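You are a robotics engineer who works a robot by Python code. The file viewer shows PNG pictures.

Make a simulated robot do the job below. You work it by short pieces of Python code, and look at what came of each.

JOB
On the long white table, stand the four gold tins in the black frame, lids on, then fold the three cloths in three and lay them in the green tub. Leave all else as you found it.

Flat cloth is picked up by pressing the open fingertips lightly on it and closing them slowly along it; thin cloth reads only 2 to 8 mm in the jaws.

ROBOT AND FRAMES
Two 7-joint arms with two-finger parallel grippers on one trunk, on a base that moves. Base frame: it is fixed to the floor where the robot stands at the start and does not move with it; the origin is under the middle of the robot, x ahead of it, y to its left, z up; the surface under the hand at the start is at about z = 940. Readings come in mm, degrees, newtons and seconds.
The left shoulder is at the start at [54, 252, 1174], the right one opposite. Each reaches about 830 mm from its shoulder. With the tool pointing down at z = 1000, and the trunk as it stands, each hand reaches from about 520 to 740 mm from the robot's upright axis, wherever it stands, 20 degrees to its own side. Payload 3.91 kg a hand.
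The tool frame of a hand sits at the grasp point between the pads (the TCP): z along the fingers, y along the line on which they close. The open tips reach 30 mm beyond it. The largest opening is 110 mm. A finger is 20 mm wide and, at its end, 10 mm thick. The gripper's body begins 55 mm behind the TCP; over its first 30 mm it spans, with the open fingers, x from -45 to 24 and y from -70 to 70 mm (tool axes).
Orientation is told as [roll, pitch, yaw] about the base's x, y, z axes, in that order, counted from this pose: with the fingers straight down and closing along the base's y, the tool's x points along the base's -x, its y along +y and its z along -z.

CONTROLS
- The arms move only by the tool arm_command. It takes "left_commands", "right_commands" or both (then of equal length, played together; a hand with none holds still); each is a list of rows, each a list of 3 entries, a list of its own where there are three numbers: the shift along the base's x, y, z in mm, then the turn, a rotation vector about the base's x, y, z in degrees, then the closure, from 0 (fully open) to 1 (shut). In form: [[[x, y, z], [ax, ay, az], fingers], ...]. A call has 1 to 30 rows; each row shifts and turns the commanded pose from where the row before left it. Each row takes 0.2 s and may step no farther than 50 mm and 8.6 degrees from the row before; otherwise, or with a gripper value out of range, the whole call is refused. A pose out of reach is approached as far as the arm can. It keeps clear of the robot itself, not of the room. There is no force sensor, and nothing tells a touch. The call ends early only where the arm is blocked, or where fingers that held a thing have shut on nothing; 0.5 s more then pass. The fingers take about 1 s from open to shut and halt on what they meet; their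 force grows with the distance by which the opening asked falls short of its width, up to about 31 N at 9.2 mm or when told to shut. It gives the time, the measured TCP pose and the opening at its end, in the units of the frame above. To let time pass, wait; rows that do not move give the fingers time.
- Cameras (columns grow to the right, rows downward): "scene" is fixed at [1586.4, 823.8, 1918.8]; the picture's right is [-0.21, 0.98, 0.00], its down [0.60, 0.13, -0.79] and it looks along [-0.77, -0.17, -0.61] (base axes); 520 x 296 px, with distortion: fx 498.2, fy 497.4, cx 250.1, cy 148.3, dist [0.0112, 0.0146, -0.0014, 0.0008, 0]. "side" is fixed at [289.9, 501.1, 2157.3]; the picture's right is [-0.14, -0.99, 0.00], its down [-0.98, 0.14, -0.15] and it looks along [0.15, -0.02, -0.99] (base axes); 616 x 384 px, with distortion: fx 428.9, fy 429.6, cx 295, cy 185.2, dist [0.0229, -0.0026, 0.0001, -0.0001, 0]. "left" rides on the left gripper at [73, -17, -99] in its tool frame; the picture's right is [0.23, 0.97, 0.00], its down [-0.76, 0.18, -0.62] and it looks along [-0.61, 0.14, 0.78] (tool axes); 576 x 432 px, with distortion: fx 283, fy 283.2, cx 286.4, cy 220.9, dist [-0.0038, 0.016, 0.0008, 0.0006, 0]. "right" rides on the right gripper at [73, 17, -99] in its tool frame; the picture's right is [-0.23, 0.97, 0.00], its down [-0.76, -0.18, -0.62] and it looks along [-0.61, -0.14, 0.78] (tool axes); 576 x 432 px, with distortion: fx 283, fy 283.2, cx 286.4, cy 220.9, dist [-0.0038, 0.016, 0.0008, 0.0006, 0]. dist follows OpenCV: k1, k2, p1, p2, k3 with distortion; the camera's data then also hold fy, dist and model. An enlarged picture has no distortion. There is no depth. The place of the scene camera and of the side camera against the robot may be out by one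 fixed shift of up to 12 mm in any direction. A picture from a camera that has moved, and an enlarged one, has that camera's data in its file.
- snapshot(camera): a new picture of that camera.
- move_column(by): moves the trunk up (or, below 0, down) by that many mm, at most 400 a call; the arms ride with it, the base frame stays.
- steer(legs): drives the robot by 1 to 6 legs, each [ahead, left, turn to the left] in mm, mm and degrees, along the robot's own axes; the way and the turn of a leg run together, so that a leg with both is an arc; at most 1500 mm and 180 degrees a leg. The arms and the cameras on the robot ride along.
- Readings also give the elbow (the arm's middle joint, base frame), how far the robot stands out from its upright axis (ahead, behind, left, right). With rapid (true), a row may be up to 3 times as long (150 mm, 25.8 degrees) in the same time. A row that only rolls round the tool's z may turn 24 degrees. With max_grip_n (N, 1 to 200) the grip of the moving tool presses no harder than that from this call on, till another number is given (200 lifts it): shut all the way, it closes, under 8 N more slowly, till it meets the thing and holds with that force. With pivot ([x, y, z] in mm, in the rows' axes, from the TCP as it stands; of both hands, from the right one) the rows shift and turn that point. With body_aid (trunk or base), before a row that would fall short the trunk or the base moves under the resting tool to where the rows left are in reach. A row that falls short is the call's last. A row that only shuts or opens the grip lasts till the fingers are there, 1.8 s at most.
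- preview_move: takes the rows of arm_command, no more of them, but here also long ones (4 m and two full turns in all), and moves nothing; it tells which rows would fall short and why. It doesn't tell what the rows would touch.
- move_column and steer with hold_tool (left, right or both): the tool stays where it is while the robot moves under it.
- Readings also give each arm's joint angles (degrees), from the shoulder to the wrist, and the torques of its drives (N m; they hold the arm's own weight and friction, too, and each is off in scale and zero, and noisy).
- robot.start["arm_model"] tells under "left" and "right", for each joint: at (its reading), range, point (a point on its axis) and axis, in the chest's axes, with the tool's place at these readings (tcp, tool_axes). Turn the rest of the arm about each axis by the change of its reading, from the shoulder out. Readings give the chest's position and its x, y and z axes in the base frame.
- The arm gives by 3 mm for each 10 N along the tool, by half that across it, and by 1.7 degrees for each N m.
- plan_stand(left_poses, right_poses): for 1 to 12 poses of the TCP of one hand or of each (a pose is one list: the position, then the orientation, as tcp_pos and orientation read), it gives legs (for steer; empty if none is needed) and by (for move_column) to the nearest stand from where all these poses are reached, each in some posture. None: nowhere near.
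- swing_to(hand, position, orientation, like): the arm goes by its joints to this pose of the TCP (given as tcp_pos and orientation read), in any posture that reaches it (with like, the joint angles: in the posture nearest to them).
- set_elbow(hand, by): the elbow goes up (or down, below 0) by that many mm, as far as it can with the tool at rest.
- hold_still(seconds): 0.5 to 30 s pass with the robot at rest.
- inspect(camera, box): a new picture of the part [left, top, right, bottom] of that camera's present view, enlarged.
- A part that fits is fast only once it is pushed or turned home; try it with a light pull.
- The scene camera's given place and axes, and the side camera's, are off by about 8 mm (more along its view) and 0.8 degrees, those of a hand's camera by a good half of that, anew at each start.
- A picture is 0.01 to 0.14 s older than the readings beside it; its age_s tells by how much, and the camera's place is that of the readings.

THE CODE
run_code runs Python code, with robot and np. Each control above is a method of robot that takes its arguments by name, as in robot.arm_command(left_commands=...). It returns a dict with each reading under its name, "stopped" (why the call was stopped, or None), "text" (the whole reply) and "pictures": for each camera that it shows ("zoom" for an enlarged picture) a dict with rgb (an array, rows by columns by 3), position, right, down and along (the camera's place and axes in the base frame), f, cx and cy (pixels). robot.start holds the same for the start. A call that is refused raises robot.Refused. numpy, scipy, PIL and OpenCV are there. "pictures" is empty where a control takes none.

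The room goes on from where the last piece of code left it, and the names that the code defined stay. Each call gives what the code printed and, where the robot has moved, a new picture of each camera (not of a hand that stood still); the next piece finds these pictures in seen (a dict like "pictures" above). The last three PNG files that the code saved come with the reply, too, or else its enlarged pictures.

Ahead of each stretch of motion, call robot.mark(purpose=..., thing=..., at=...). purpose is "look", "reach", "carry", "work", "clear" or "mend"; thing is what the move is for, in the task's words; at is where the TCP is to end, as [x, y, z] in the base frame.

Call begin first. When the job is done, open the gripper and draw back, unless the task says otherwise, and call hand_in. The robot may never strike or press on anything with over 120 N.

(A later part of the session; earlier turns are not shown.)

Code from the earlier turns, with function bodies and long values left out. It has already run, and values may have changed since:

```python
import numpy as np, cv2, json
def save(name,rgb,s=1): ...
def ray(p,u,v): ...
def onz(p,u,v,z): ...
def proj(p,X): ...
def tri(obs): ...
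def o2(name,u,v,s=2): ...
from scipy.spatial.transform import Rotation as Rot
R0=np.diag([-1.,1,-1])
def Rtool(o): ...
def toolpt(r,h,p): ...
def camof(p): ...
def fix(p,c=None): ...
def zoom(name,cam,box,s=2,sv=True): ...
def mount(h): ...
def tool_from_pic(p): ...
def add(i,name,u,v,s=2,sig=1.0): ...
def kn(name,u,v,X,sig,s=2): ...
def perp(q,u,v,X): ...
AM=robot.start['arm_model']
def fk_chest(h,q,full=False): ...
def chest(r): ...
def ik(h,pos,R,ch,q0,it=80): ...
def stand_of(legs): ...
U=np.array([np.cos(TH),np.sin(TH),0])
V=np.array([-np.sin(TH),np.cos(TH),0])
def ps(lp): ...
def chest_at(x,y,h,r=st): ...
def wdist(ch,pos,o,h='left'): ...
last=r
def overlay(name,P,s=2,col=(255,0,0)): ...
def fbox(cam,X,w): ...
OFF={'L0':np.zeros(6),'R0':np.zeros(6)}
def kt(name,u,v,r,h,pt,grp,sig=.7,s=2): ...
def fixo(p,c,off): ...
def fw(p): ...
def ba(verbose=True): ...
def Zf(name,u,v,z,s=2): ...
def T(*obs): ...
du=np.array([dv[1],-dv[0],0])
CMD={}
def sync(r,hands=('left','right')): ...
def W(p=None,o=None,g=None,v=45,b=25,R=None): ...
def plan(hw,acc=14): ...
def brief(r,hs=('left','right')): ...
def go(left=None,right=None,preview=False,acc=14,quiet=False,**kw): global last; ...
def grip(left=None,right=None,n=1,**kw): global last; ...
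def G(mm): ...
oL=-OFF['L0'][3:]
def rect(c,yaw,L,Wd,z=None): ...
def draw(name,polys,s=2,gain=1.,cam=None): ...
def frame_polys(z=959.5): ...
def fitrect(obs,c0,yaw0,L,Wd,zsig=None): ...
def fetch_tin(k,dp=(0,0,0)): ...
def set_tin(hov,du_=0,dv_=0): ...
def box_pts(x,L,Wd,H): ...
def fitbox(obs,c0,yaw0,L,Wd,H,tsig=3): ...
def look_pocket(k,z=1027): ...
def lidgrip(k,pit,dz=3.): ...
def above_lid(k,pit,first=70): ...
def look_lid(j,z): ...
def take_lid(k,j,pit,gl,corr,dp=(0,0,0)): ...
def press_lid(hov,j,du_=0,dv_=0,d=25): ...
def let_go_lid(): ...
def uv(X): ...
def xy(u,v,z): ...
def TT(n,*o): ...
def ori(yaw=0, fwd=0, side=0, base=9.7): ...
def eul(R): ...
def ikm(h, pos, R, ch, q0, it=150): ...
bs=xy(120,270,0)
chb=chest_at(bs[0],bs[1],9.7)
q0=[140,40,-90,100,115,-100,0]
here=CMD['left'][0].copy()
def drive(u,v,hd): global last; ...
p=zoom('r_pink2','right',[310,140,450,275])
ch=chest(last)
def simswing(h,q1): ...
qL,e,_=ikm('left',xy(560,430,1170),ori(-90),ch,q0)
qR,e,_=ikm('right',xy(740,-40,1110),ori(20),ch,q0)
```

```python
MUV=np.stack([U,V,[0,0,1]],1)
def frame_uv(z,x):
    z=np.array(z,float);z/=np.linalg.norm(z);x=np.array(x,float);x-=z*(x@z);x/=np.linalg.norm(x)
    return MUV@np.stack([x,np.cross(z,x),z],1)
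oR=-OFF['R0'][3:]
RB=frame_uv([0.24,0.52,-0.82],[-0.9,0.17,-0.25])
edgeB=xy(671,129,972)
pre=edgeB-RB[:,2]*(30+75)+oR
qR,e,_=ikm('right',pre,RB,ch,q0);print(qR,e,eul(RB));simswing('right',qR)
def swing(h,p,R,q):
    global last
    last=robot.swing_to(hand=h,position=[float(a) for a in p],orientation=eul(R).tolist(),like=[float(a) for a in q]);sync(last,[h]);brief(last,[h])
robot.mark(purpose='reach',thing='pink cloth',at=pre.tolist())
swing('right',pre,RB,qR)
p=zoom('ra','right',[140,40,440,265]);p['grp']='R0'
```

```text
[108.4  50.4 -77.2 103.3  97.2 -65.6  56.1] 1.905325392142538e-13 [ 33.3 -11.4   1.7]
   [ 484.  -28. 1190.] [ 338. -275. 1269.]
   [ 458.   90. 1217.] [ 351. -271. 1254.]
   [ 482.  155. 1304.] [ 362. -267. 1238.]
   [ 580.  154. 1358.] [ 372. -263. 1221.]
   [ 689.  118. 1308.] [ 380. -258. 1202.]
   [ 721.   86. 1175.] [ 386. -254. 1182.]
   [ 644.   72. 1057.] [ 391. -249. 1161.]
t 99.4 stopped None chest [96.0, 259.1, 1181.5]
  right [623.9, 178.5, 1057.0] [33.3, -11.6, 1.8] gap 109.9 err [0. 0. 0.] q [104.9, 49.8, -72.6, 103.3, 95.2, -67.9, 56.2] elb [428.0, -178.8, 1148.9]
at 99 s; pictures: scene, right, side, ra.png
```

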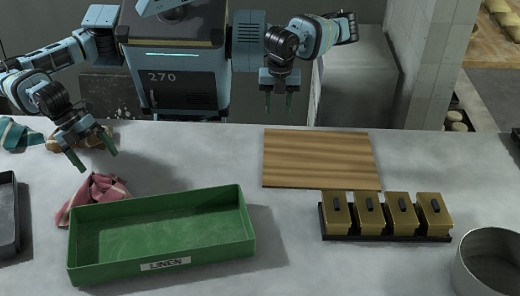

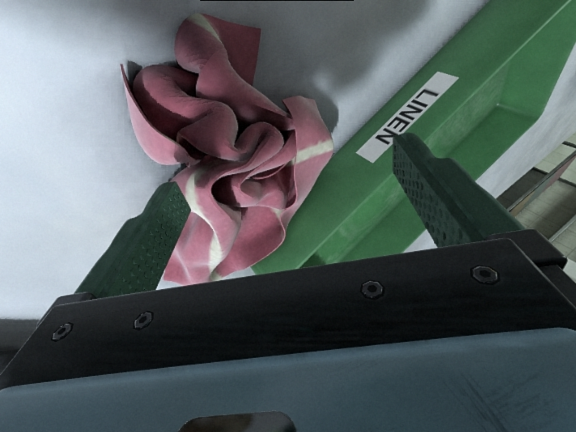

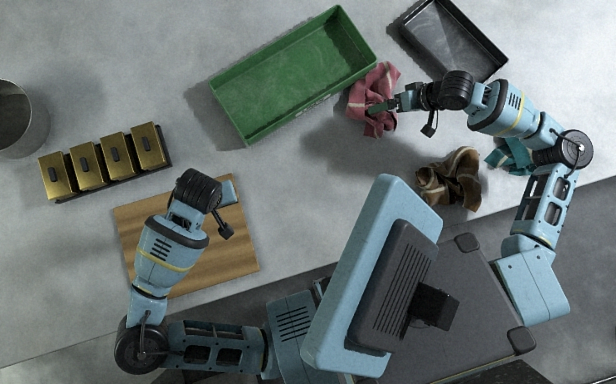

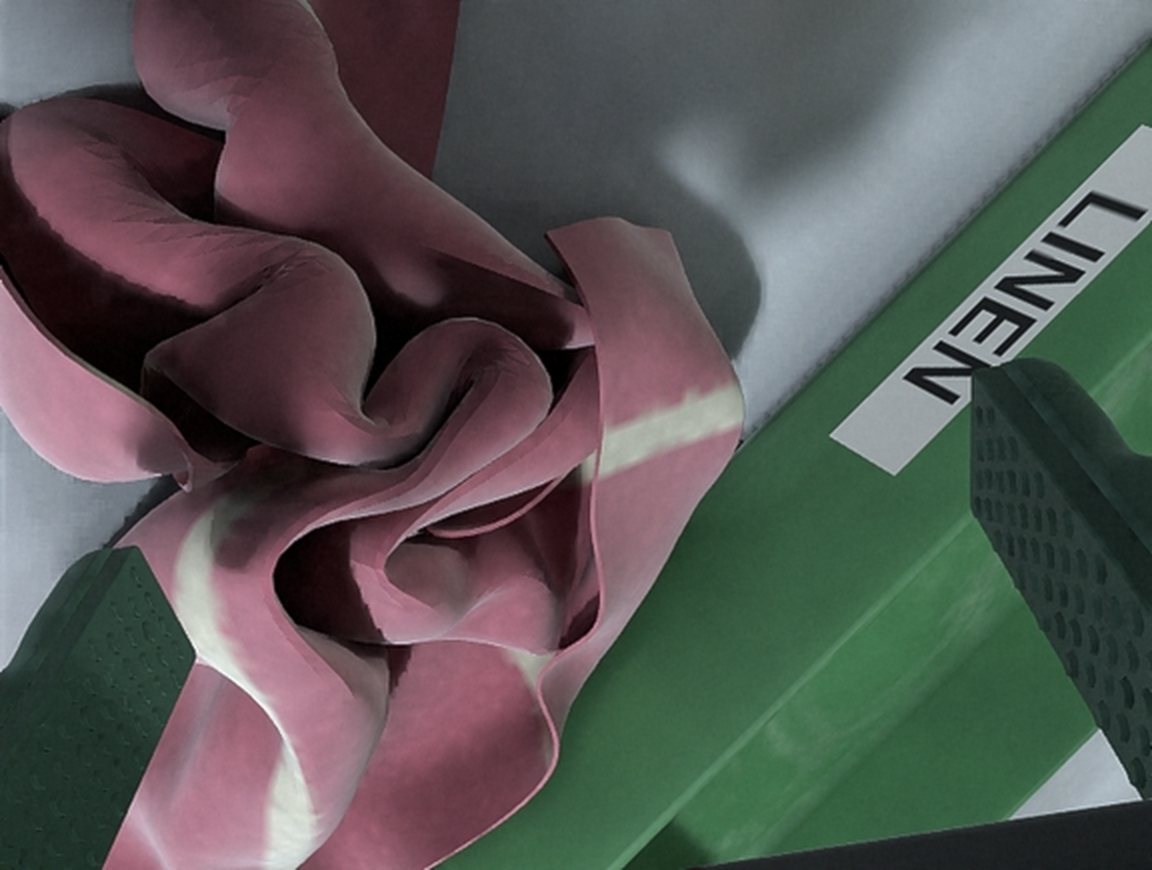

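```python
for n,a,b,c,d in [('A',(531,686),(848,146),(661,164),None),('B',(541,555),(757,150),(681,450),(546,232)),('s1',(540,430),(712,194),(707,690),(603,452)),('s1f',(397,425),(835,252),(978,660),(737,402)),('Bf',(376,525),None,(975,409),(671,232)),('ridge',(541,512),None,(695,545),(580,300))]:
    ob=[(nm,)+o for nm,o in zip(('sd_pink','sc_pink','r_pink','ra'),(a,b,c,d)) if o]
    TT(n,*ob)
    TT(n+' no scene',*[o for o in ob if o[0]!='sc_pink'])
def fingers(r,h,gap=None,off=None,pos=None,R=None):
    gap=r[h+'_finger_gap'] if gap is None else gap
    pos=np.array(r[h+'_tcp_pos']) if pos is None else pos;R=Rtool(r[h+'_orientation']) if R is None else R
    off=OFF['L0' if h=='left' else 'R0'][3:] if off is None else off
    return [np.array([[9,s*gap/2,5],[9,s*gap/2,30],[-9,s*gap/2,30],[-9,s*gap/2,5]])@R.T+pos+off for s in(-1,1)]
zoom('s2','scene',fbox('scene',toolpt(last,'right',[0,0,30]),87),sv=False);draw('s2',fingers(last,'right'),gain=1.3)
zoom('d2','side',fbox('side',toolpt(last,'right',[0,0,30]),103),sv=False);draw('d2',fingers(last,'right'),gain=1.3)
```

```text
A [588.3 246.9 938. ] uv [621.5 144.3 938. ] [1.9, 0.6, 2.2]
A no scene [590.4 246.5 933.5] uv [623.5 143.5 933.5] [1.7, 1.7]
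B [625.5 240.8 967.3] uv [657.1 132.  967.3] [1.6, 5.5, 4.2, 2.2]
B no scene [625.6 242.8 965.5] uv [657.6 133.9 965.5] [2.6, 2.2, 1.2]
s1 [663.7 239.7 982.7] uv [694.6 124.4 982.7] [2.4, 0.9, 2.1, 2.0]
s1 no scene [663.2 239.9 983.1] uv [694.2 124.7 983.1] [2.6, 2.1, 1.5]
s1f [674.3 284.2 974.9] uv [712.6 166.5 974.9] [1.8, 0.8, 1.8, 0.2]
s1f no scene [675.3 284.6 973.6] uv [713.6 166.7 973.6] [1.7, 1.4, 0.8]
Bf [650.2 291.9 940.7] uv [690.1 178.1 940.7] [3.0, 2.2, 1.5]
Bf no scene [650.2 291.9 940.7] uv [690.1 178.1 940.7] [3.0, 2.2, 1.5]
ridge [636.5 242.6 975.6] uv [668.3 131.9 975.6] [3.3, 1.6, 2.0]
ridge no scene [636.5 242.6 975.6] uv [668.3 131.9 975.6] [3.3, 1.6, 2.0]
at 99 s; pictures: s2.png, d2.png
```

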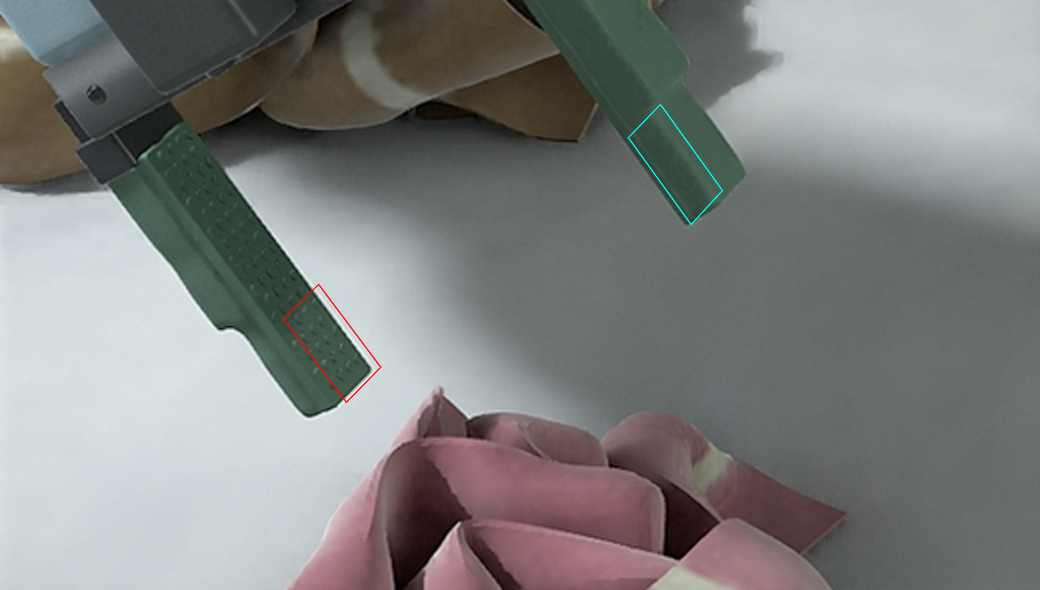

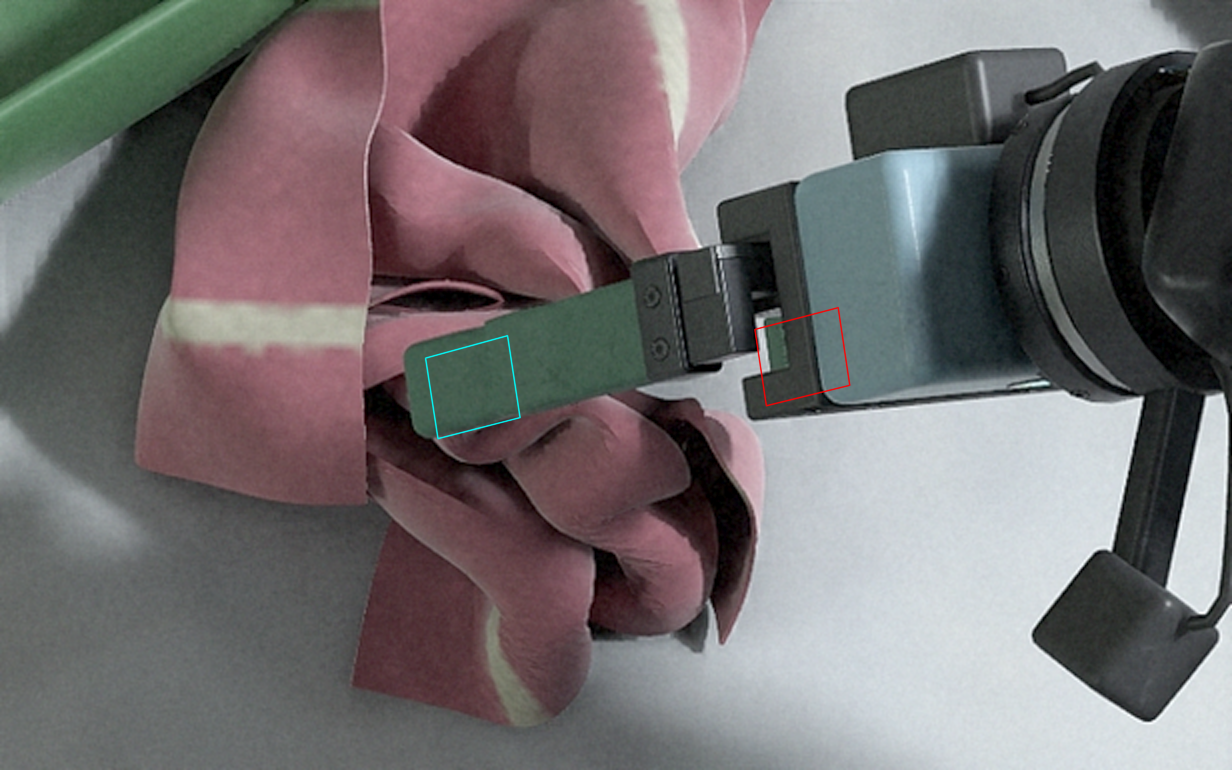

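```python
oR=np.array([-0.9,-1.8,-1.5])
def tipto(M,R,h): return np.array(M)-30*R[:,2]+(oL if h=='left' else oR)
M=xy(671,151,965)
g=tipto(M,RB,'right')
robot.mark(purpose='reach',thing='pink cloth',at=g.tolist())
go(right=[W(g-13*V-RB[:,2]*30,R=RB,g=G(32),v=14,b=8),W(g-13*V+[0,0,1],v=10,b=5),W(g,v=6)])
def rz(name,h,box,s=2,gain=1.2,polys=()):
    p=zoom(name,h,box,sv=False);p['off']=-(oL if h=='left' else oR);p['grp']='Lc' if h=='left' else 'Rc';draw(name,list(polys),s=s,gain=gain)
OFF['Lc']=np.r_[0,0,0,-oL];OFF['Rc']=np.r_[0,0,0,-oR]
rz('ra','right',[170,70,410,250])
zoom('s2','scene',fbox('scene',M,87))
```

```text
10 rows
t 101.8 stopped None chest [96.0, 259.2, 1181.5]
  right [629.5, 244.0, 988.4] [33.2, -11.4, 1.6] gap 32.2 err [-1.1  0.5  0.3] q [100.2, 40.2, -77.7, 98.7, 86.3, -60.9, 60.6] elb [452.9, -131.1, 1120.0]
at 102 s; pictures: scene, right, side, ra.png, s2.png
```

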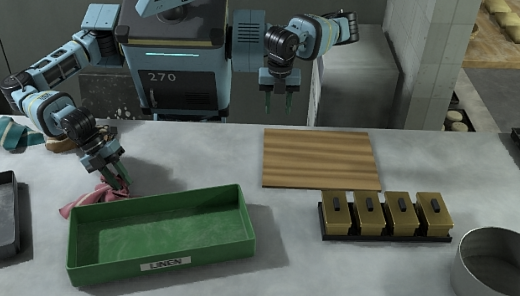

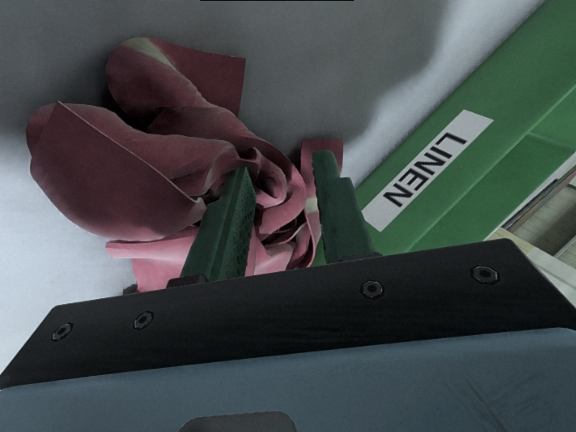

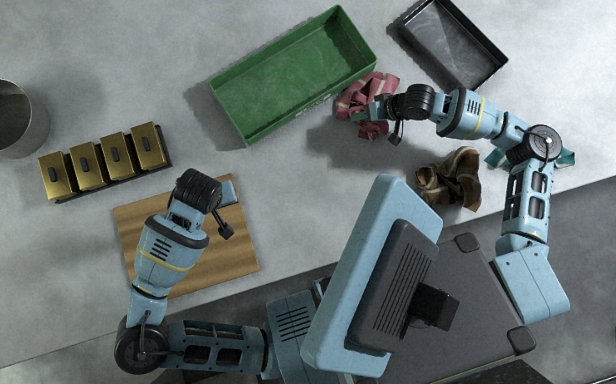

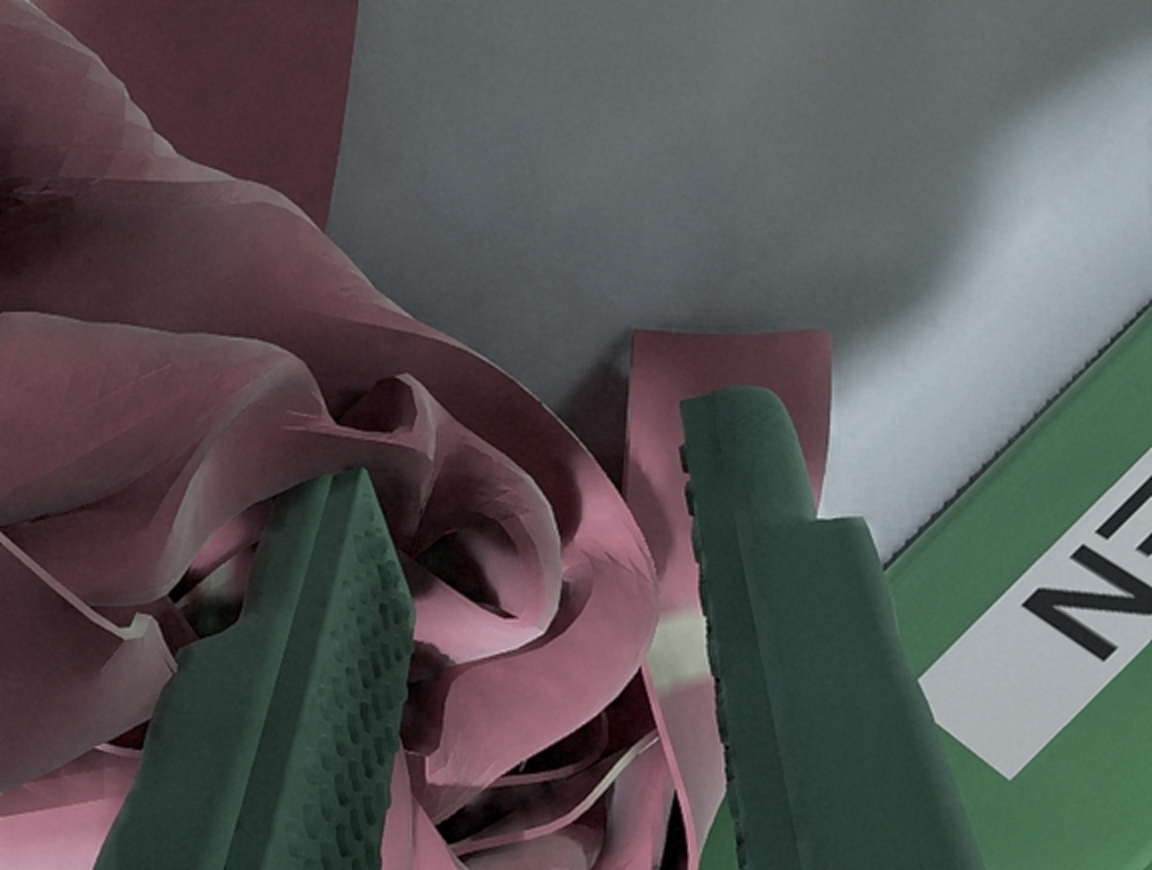

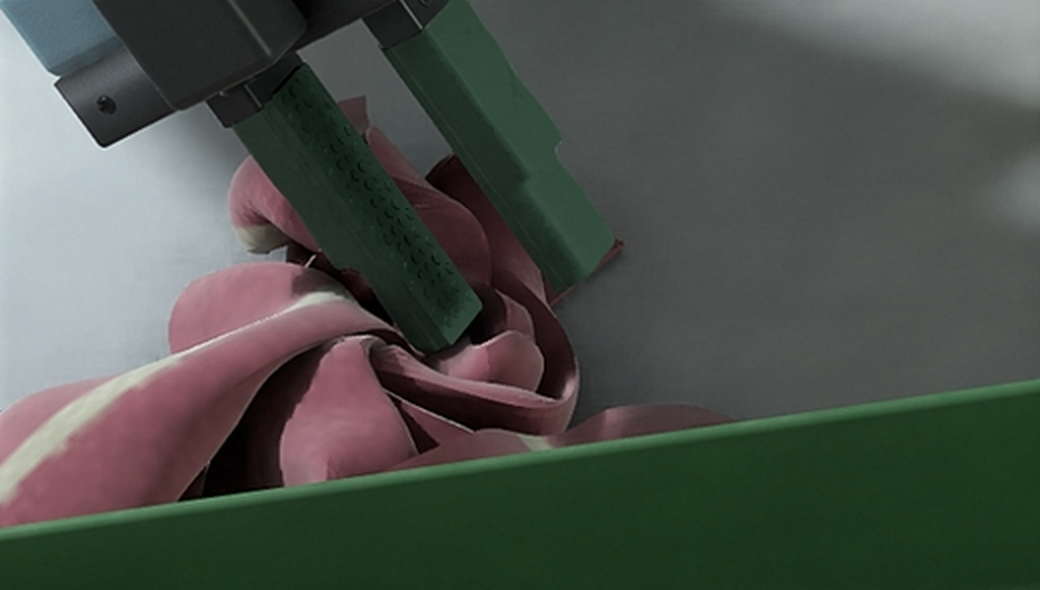

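```python
rz('ra','right',[80,20,380,245],gain=1.5)
zoom('d2','side',[315,60,418,145])
```

```text
at 102 s; pictures: ra.png, d2.png
```

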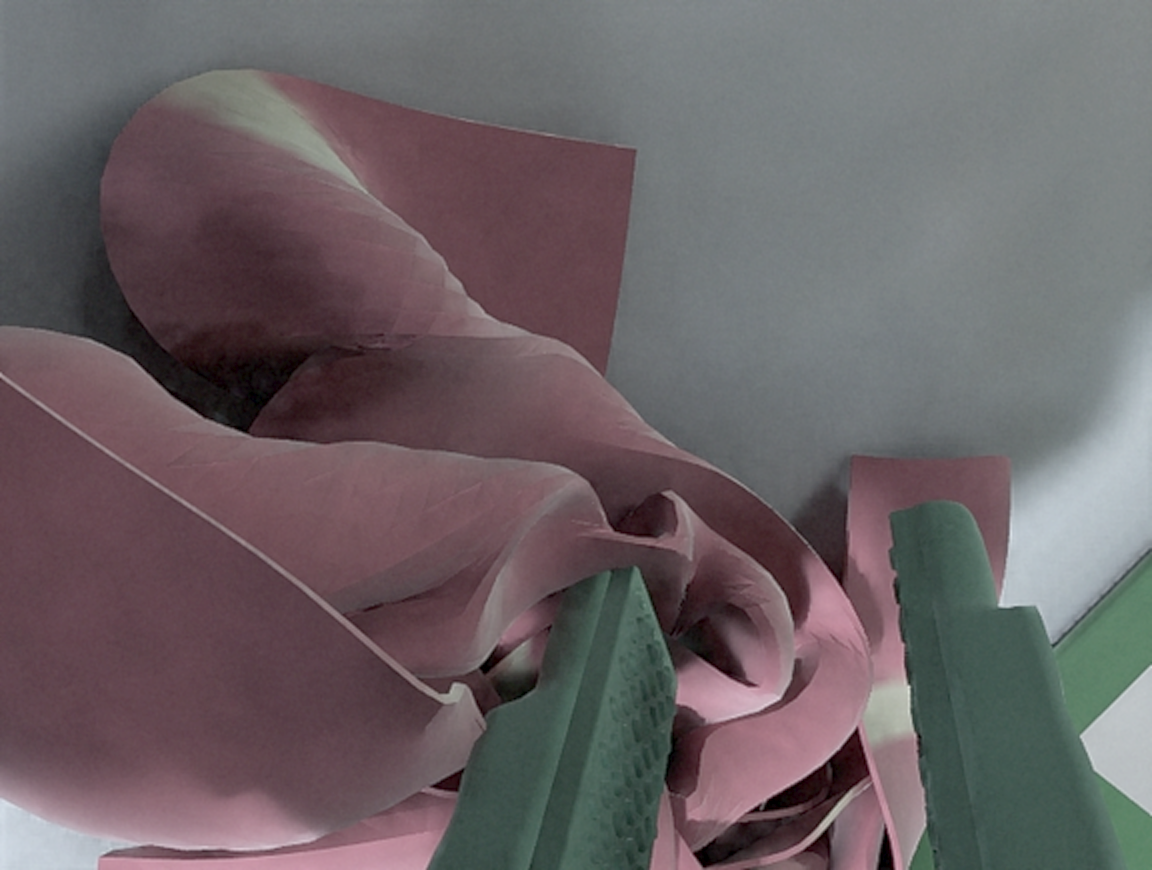

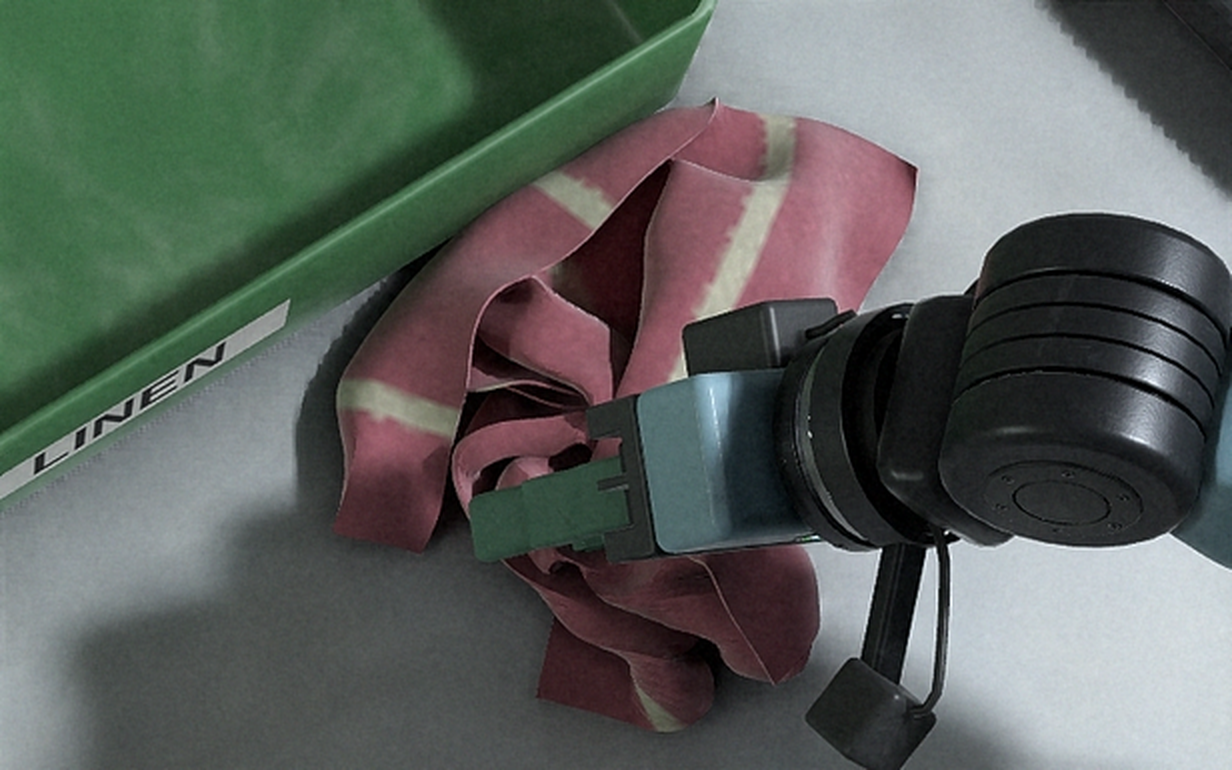

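```python
zoom('s2','scene',[48,172,135,222])
for n,q in [('C',(917,167)),('Cs',(780,116)),('Ce',(860,305)),('B',(420,552)),('Bf',(334,535)),('Bs',(452,428)),('A',(538,697))]:
    print(n,uv(Zf('d2',*q,940)))
TT('B',('d2',420,552),('ra',851,457));TT('Bf',('d2',334,535),('ra',1010,457));TT('A',('d2',538,697),('ra',636,149));TT('Bs',('d2',452,428),('ra',866,715))
```

```text
C [755.6 -16.7 940. ]
Cs [786.   20.7 940. ]
Ce [716.3  17.2 940. ]
B [680. 182. 940.]
Bf [693.8 206.9 940. ]
Bs [716.6 158.7 940. ]
A [622.5 161.  940. ]
B [639.3 294.  937.3] uv [679.7 182.1 937.3] [1.1, 1.1]
Bf [646.9 321.9 945.2] uv [691.9 208.3 945.2] [0.6, 0.6]
A [585.1 264.  941.5] uv [621.3 161.6 941.5] [0.9, 0.9]
Bs [673.9 280.5 956.6] uv [711.6 162.9 956.6] [0.5, 0.5]
at 102 s; pictures: s2.png
```

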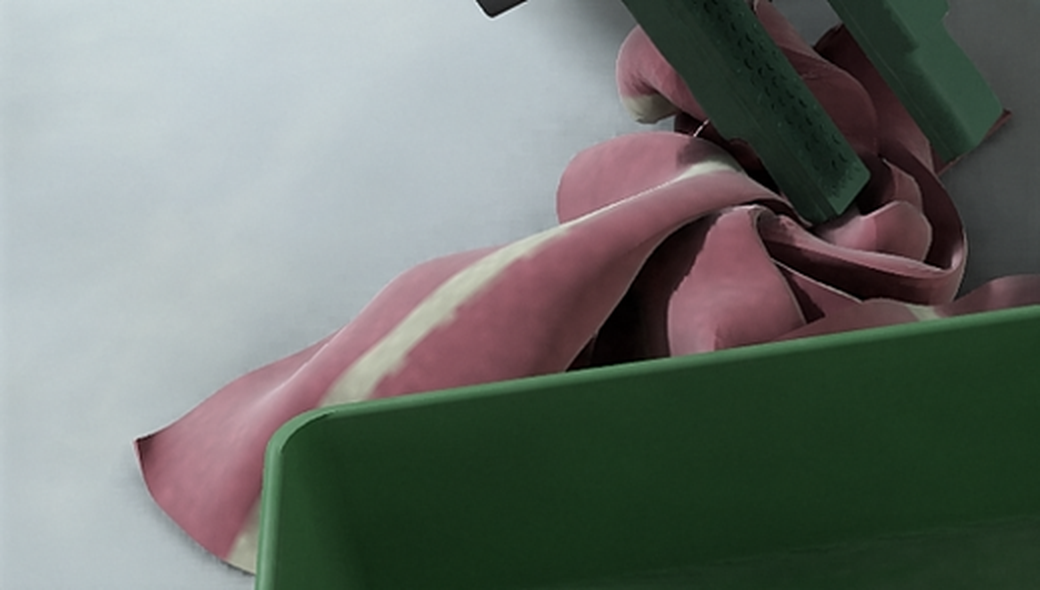

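```python
cC=TT('C',('d2',917,167),('s2',135,440))
def dirv(a): return U*np.cos(np.radians(a))+V*np.sin(np.radians(a))
ZT=937.
M=xy(756,-16.5,ZT)+13*dirv(51)+18*dirv(141);RC=ori(51)
g=tipto(M,RC,'right')
here=CMD['right'][0].copy()
robot.mark(purpose='mend',thing='pink cloth',at=g.tolist())
go(right=[W(here-RB[:,2]*30+[0,0,10],v=20,b=10),W(here-RB[:,2]*45+[0,0,50],v=35,b=20),W(g+[0,0,75],R=RC,g=G(30),b=20,v=40),W(g+[0,0,35],v=18)])
def pads(M,R,gap,z=ZT+2): return [np.array([[9,s*gap/2,0],[9,s*(gap/2+10),0],[-9,s*(gap/2+10),0],[-9,s*gap/2,0]])@R.T+np.r_[M[:2],z] for s in(-1,1)]
rz('ra','right',[150,40,450,265],polys=pads(M,RC,30))
zoom('s2','scene',fbox('scene',M,87),sv=False);draw('s2',pads(M,RC,30)+fingers(last,'right',off=-oR))
```

```text
C [745.1 112.9 946.7] uv [753.5 -14.2 946.7] [0.0, 0.0]
17 rows
t 105.6 stopped None chest [96.2, 259.2, 1181.0]
  right [736.4, 129.9, 1000.2] [-0.1, 0.2, 60.6] gap 29.0 err [-1.3  0.4 -0.3] q [112.6, 25.4, -85.4, 56.8, 87.1, -93.6, -19.7] elb [485.0, -48.0, 1173.0]
at 106 s; pictures: scene, right, side, ra.png, s2.png
```

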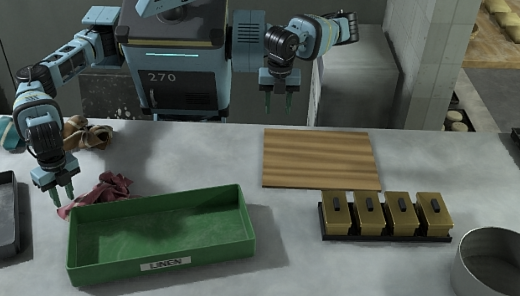

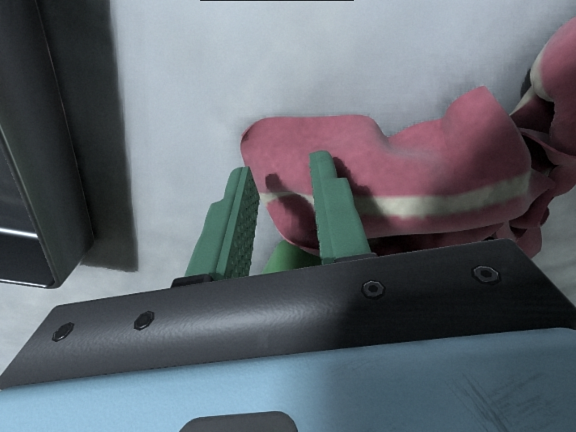

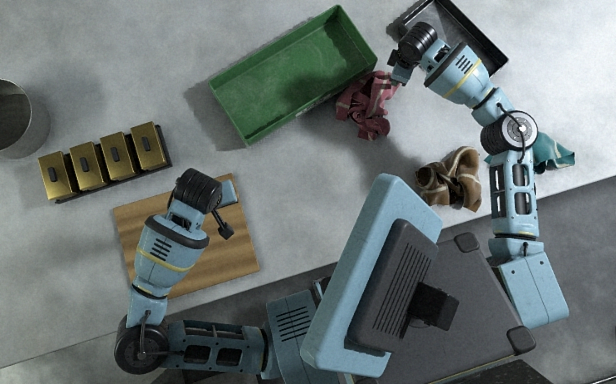

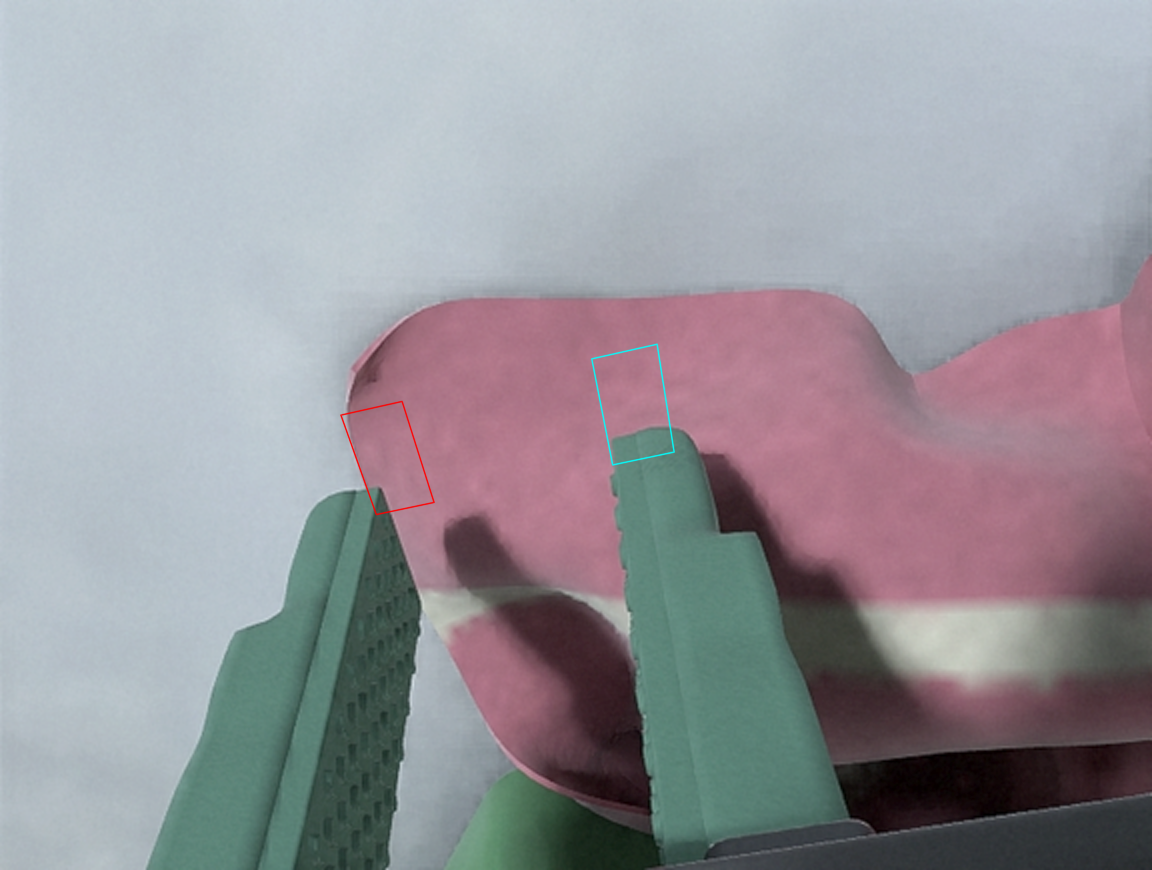

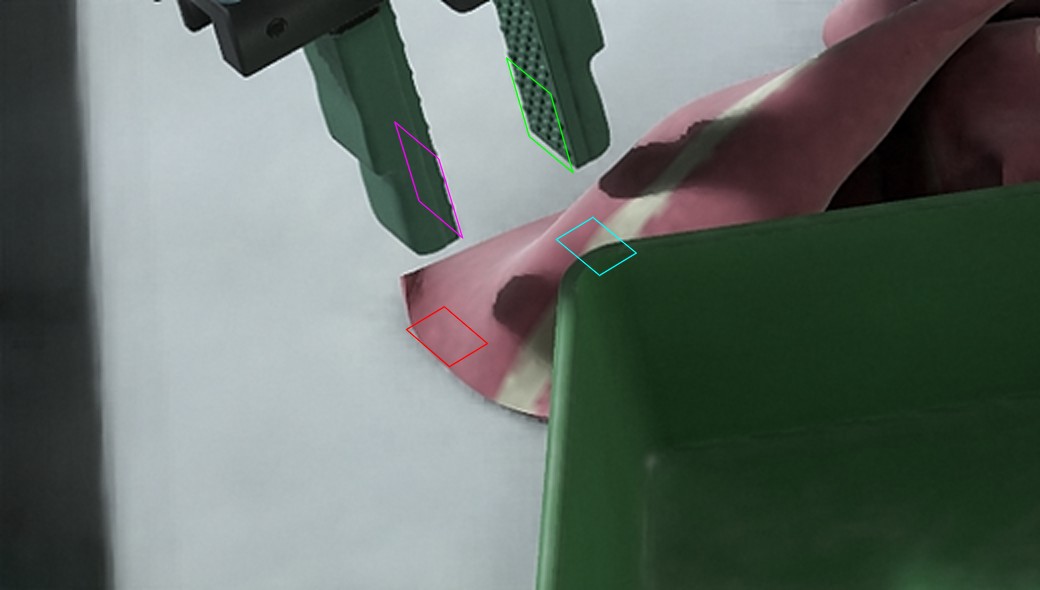

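```python
M=M-6*dirv(141)-3*dirv(51);g=tipto(M,RC,'right')
robot.mark(purpose='reach',thing='pink cloth',at=g.tolist())
go(right=[W(g+[0,0,14],v=12,b=4),W(g-[0,0,1.5],v=5)])
print(last['right_joint torques'])
rz('ra','right',[150,60,450,285],polys=pads(M,RC,30))
```

```text
6 rows
t 107.1 stopped None chest [95.2, 259.4, 1181.5]
  right [740.1, 124.4, 967.3] [-0.1, 0.1, 60.6] gap 29.0 err [-1.4  0.5  3.3] q [110.2, 25.4, -87.2, 55.2, 86.9, -89.9, -21.1] elb [484.9, -47.0, 1160.2]
[17.65, -0.79, 5.92, 0.12, 0.08, 0.0, 0.04]
at 107 s; pictures: scene, right, side, ra.png
```

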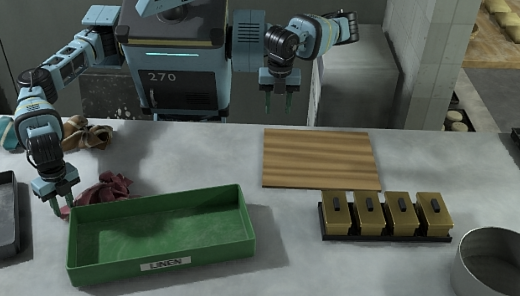

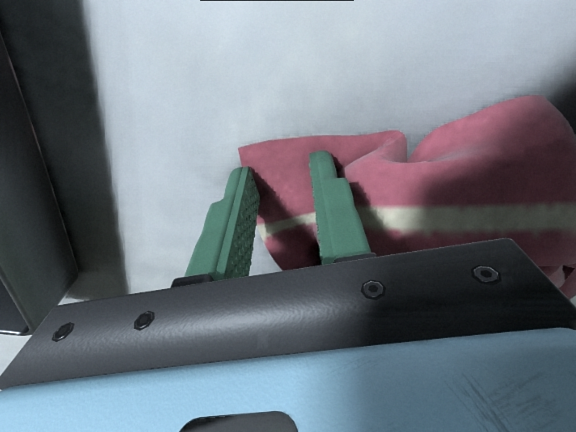

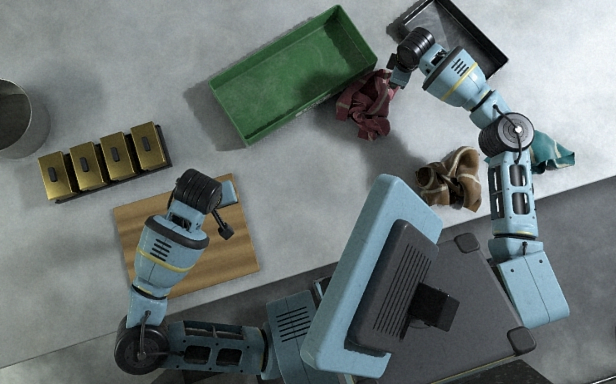

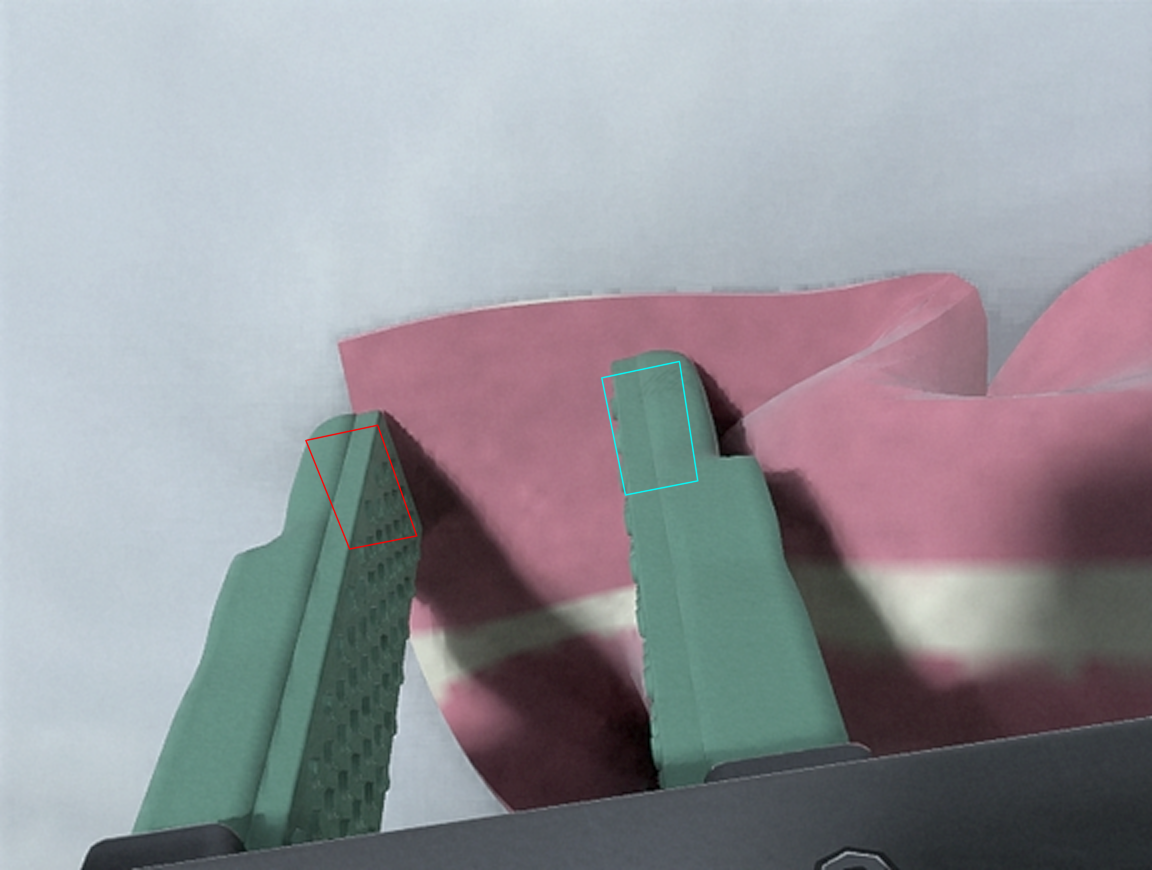

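```python
def pinch(hands,gaps=(24,18,12,0),lift=0.):
    global last
    a={h+'_commands':[[[0,0,lift if i==0 else 0],[0,0,0],float(G(x))] for i,x in enumerate(gaps)] for h in hands}
    last=robot.arm_command(**a)
    for h in hands: CMD[h][2]=G(gaps[-1]);CMD[h][0]=CMD[h][0]+[0,0,lift]
    brief(last,hands)
robot.mark(purpose='work',thing='pink cloth',at=g.tolist())
pinch(['right'],lift=1.0)
rz('ra','right',[190,90,400,248])
zoom('s2','scene',fbox('scene',M,87))
```

```text
t 108.7 stopped None chest [95.5, 259.3, 1181.3]
  right [740.0, 125.4, 967.6] [-0.4, 0.1, 60.7] gap 0.0 err [-1.5  1.5  2.6] q [110.2, 25.5, -87.2, 55.8, 86.6, -89.9, -20.7] elb [484.8, -47.9, 1160.1]
at 109 s; pictures: scene, right, side, ra.png, s2.png
```

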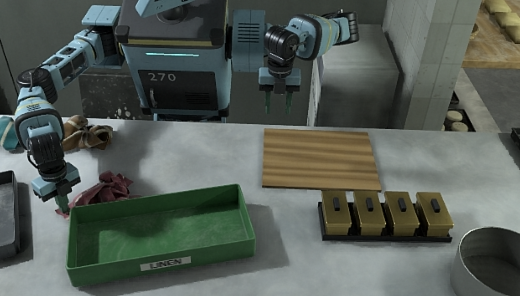

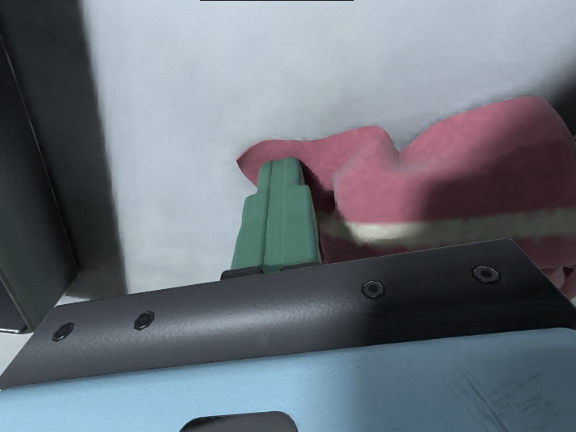

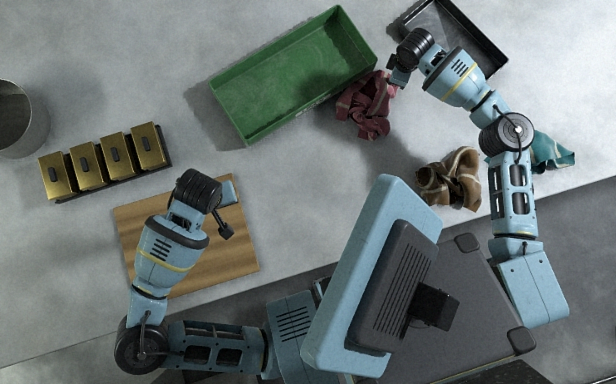

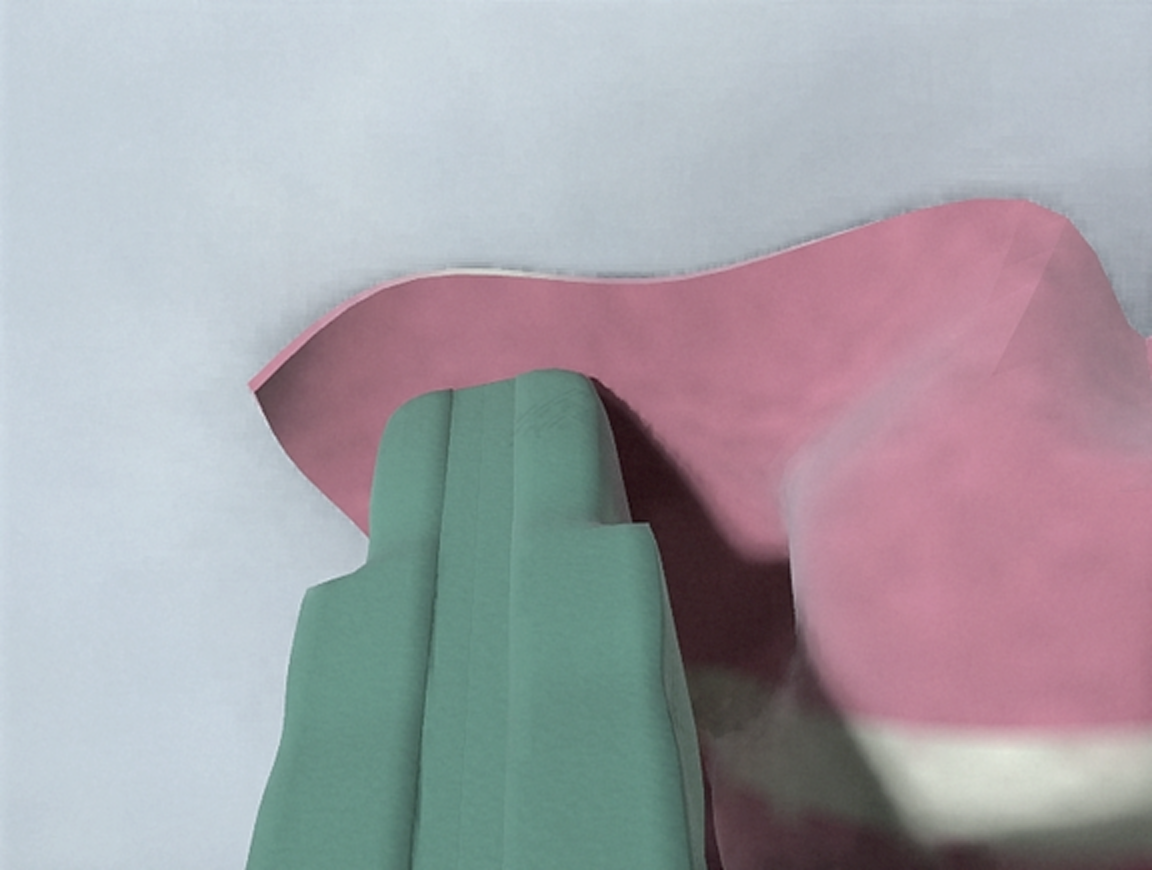

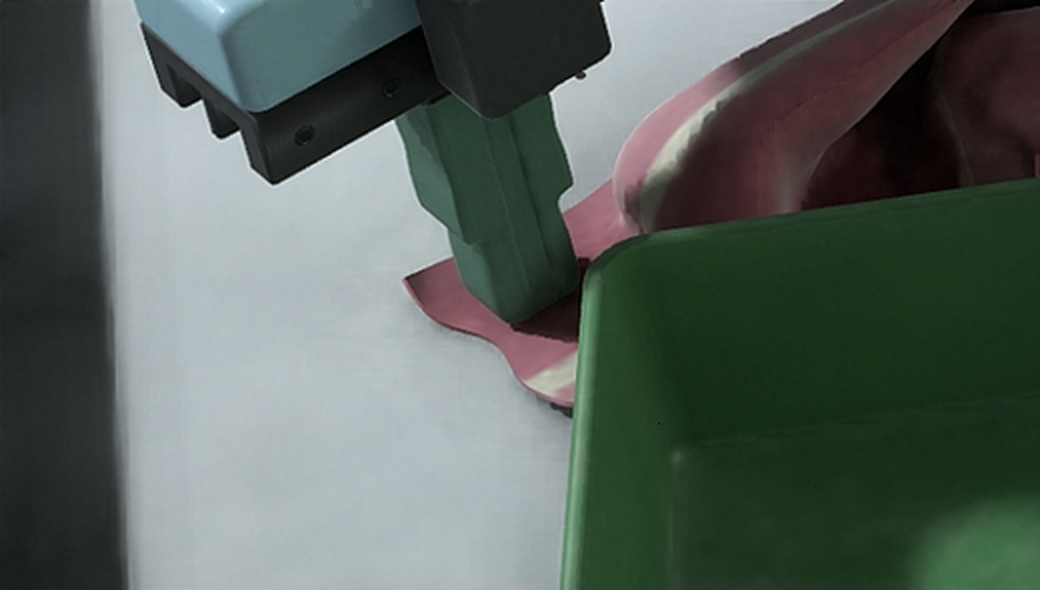

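```python
for n,q in [('edge',(368,540)),('corner',(250,388)),('end',(470,272)),('end2',(700,275)),('roll',(790,480))]:
    X=Zf('ra',*q,939.5);print(n,(X-M)@dirv(141),(X-M)@dirv(51))
for q in [(505,350),(540,395),(440,325)]:
    X=Zf('s2',*q,939.5);print(q,(X-M)@dirv(141),(X-M)@dirv(51))
```

```text
edge -13.195057974429035 2.8399775363093305
corner -18.95064928361575 -14.886120268776232
end 3.030844448702458 -20.99501045989175
end2 22.165902867081467 -16.352040787423128
roll 27.23455171809829 5.296626452524706
(505, 350) -12.100162904663756 15.101855248404082
(540, 395) -14.72273580306685 33.335045993998406
(440, 325) -17.532466653296602 -2.8805286725103265
at 109 s; pictures: none, as the robot has not moved
```

```python
here=CMD['right'][0].copy()
robot.mark(purpose='mend',thing='pink cloth',at=(here-25*dirv(141)).tolist())
go(right=[W(here-25*dirv(141)+[0,0,1],v=8,b=0),W(here-25*dirv(141)+[0,0,10],v=8,b=3),W(here-10*dirv(141)-5*dirv(51)+[0,0,16],g=G(36),v=8)])
M2=M-10*dirv(141)-5*dirv(51)
rz('ra','right',[150,60,450,285],polys=pads(M2,RC,36))
```

```text
7 rows
t 110.6 stopped None chest [95.9, 259.1, 1181.2]
  right [746.8, 115.0, 981.5] [-0.3, 0.2, 60.7] gap 35.7 err [-1.   0.3  0.5] q [111.1, 25.5, -86.1, 53.6, 86.5, -91.5, -23.0] elb [485.0, -47.9, 1164.9]
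at 111 s; pictures: scene, right, side, ra.png
```

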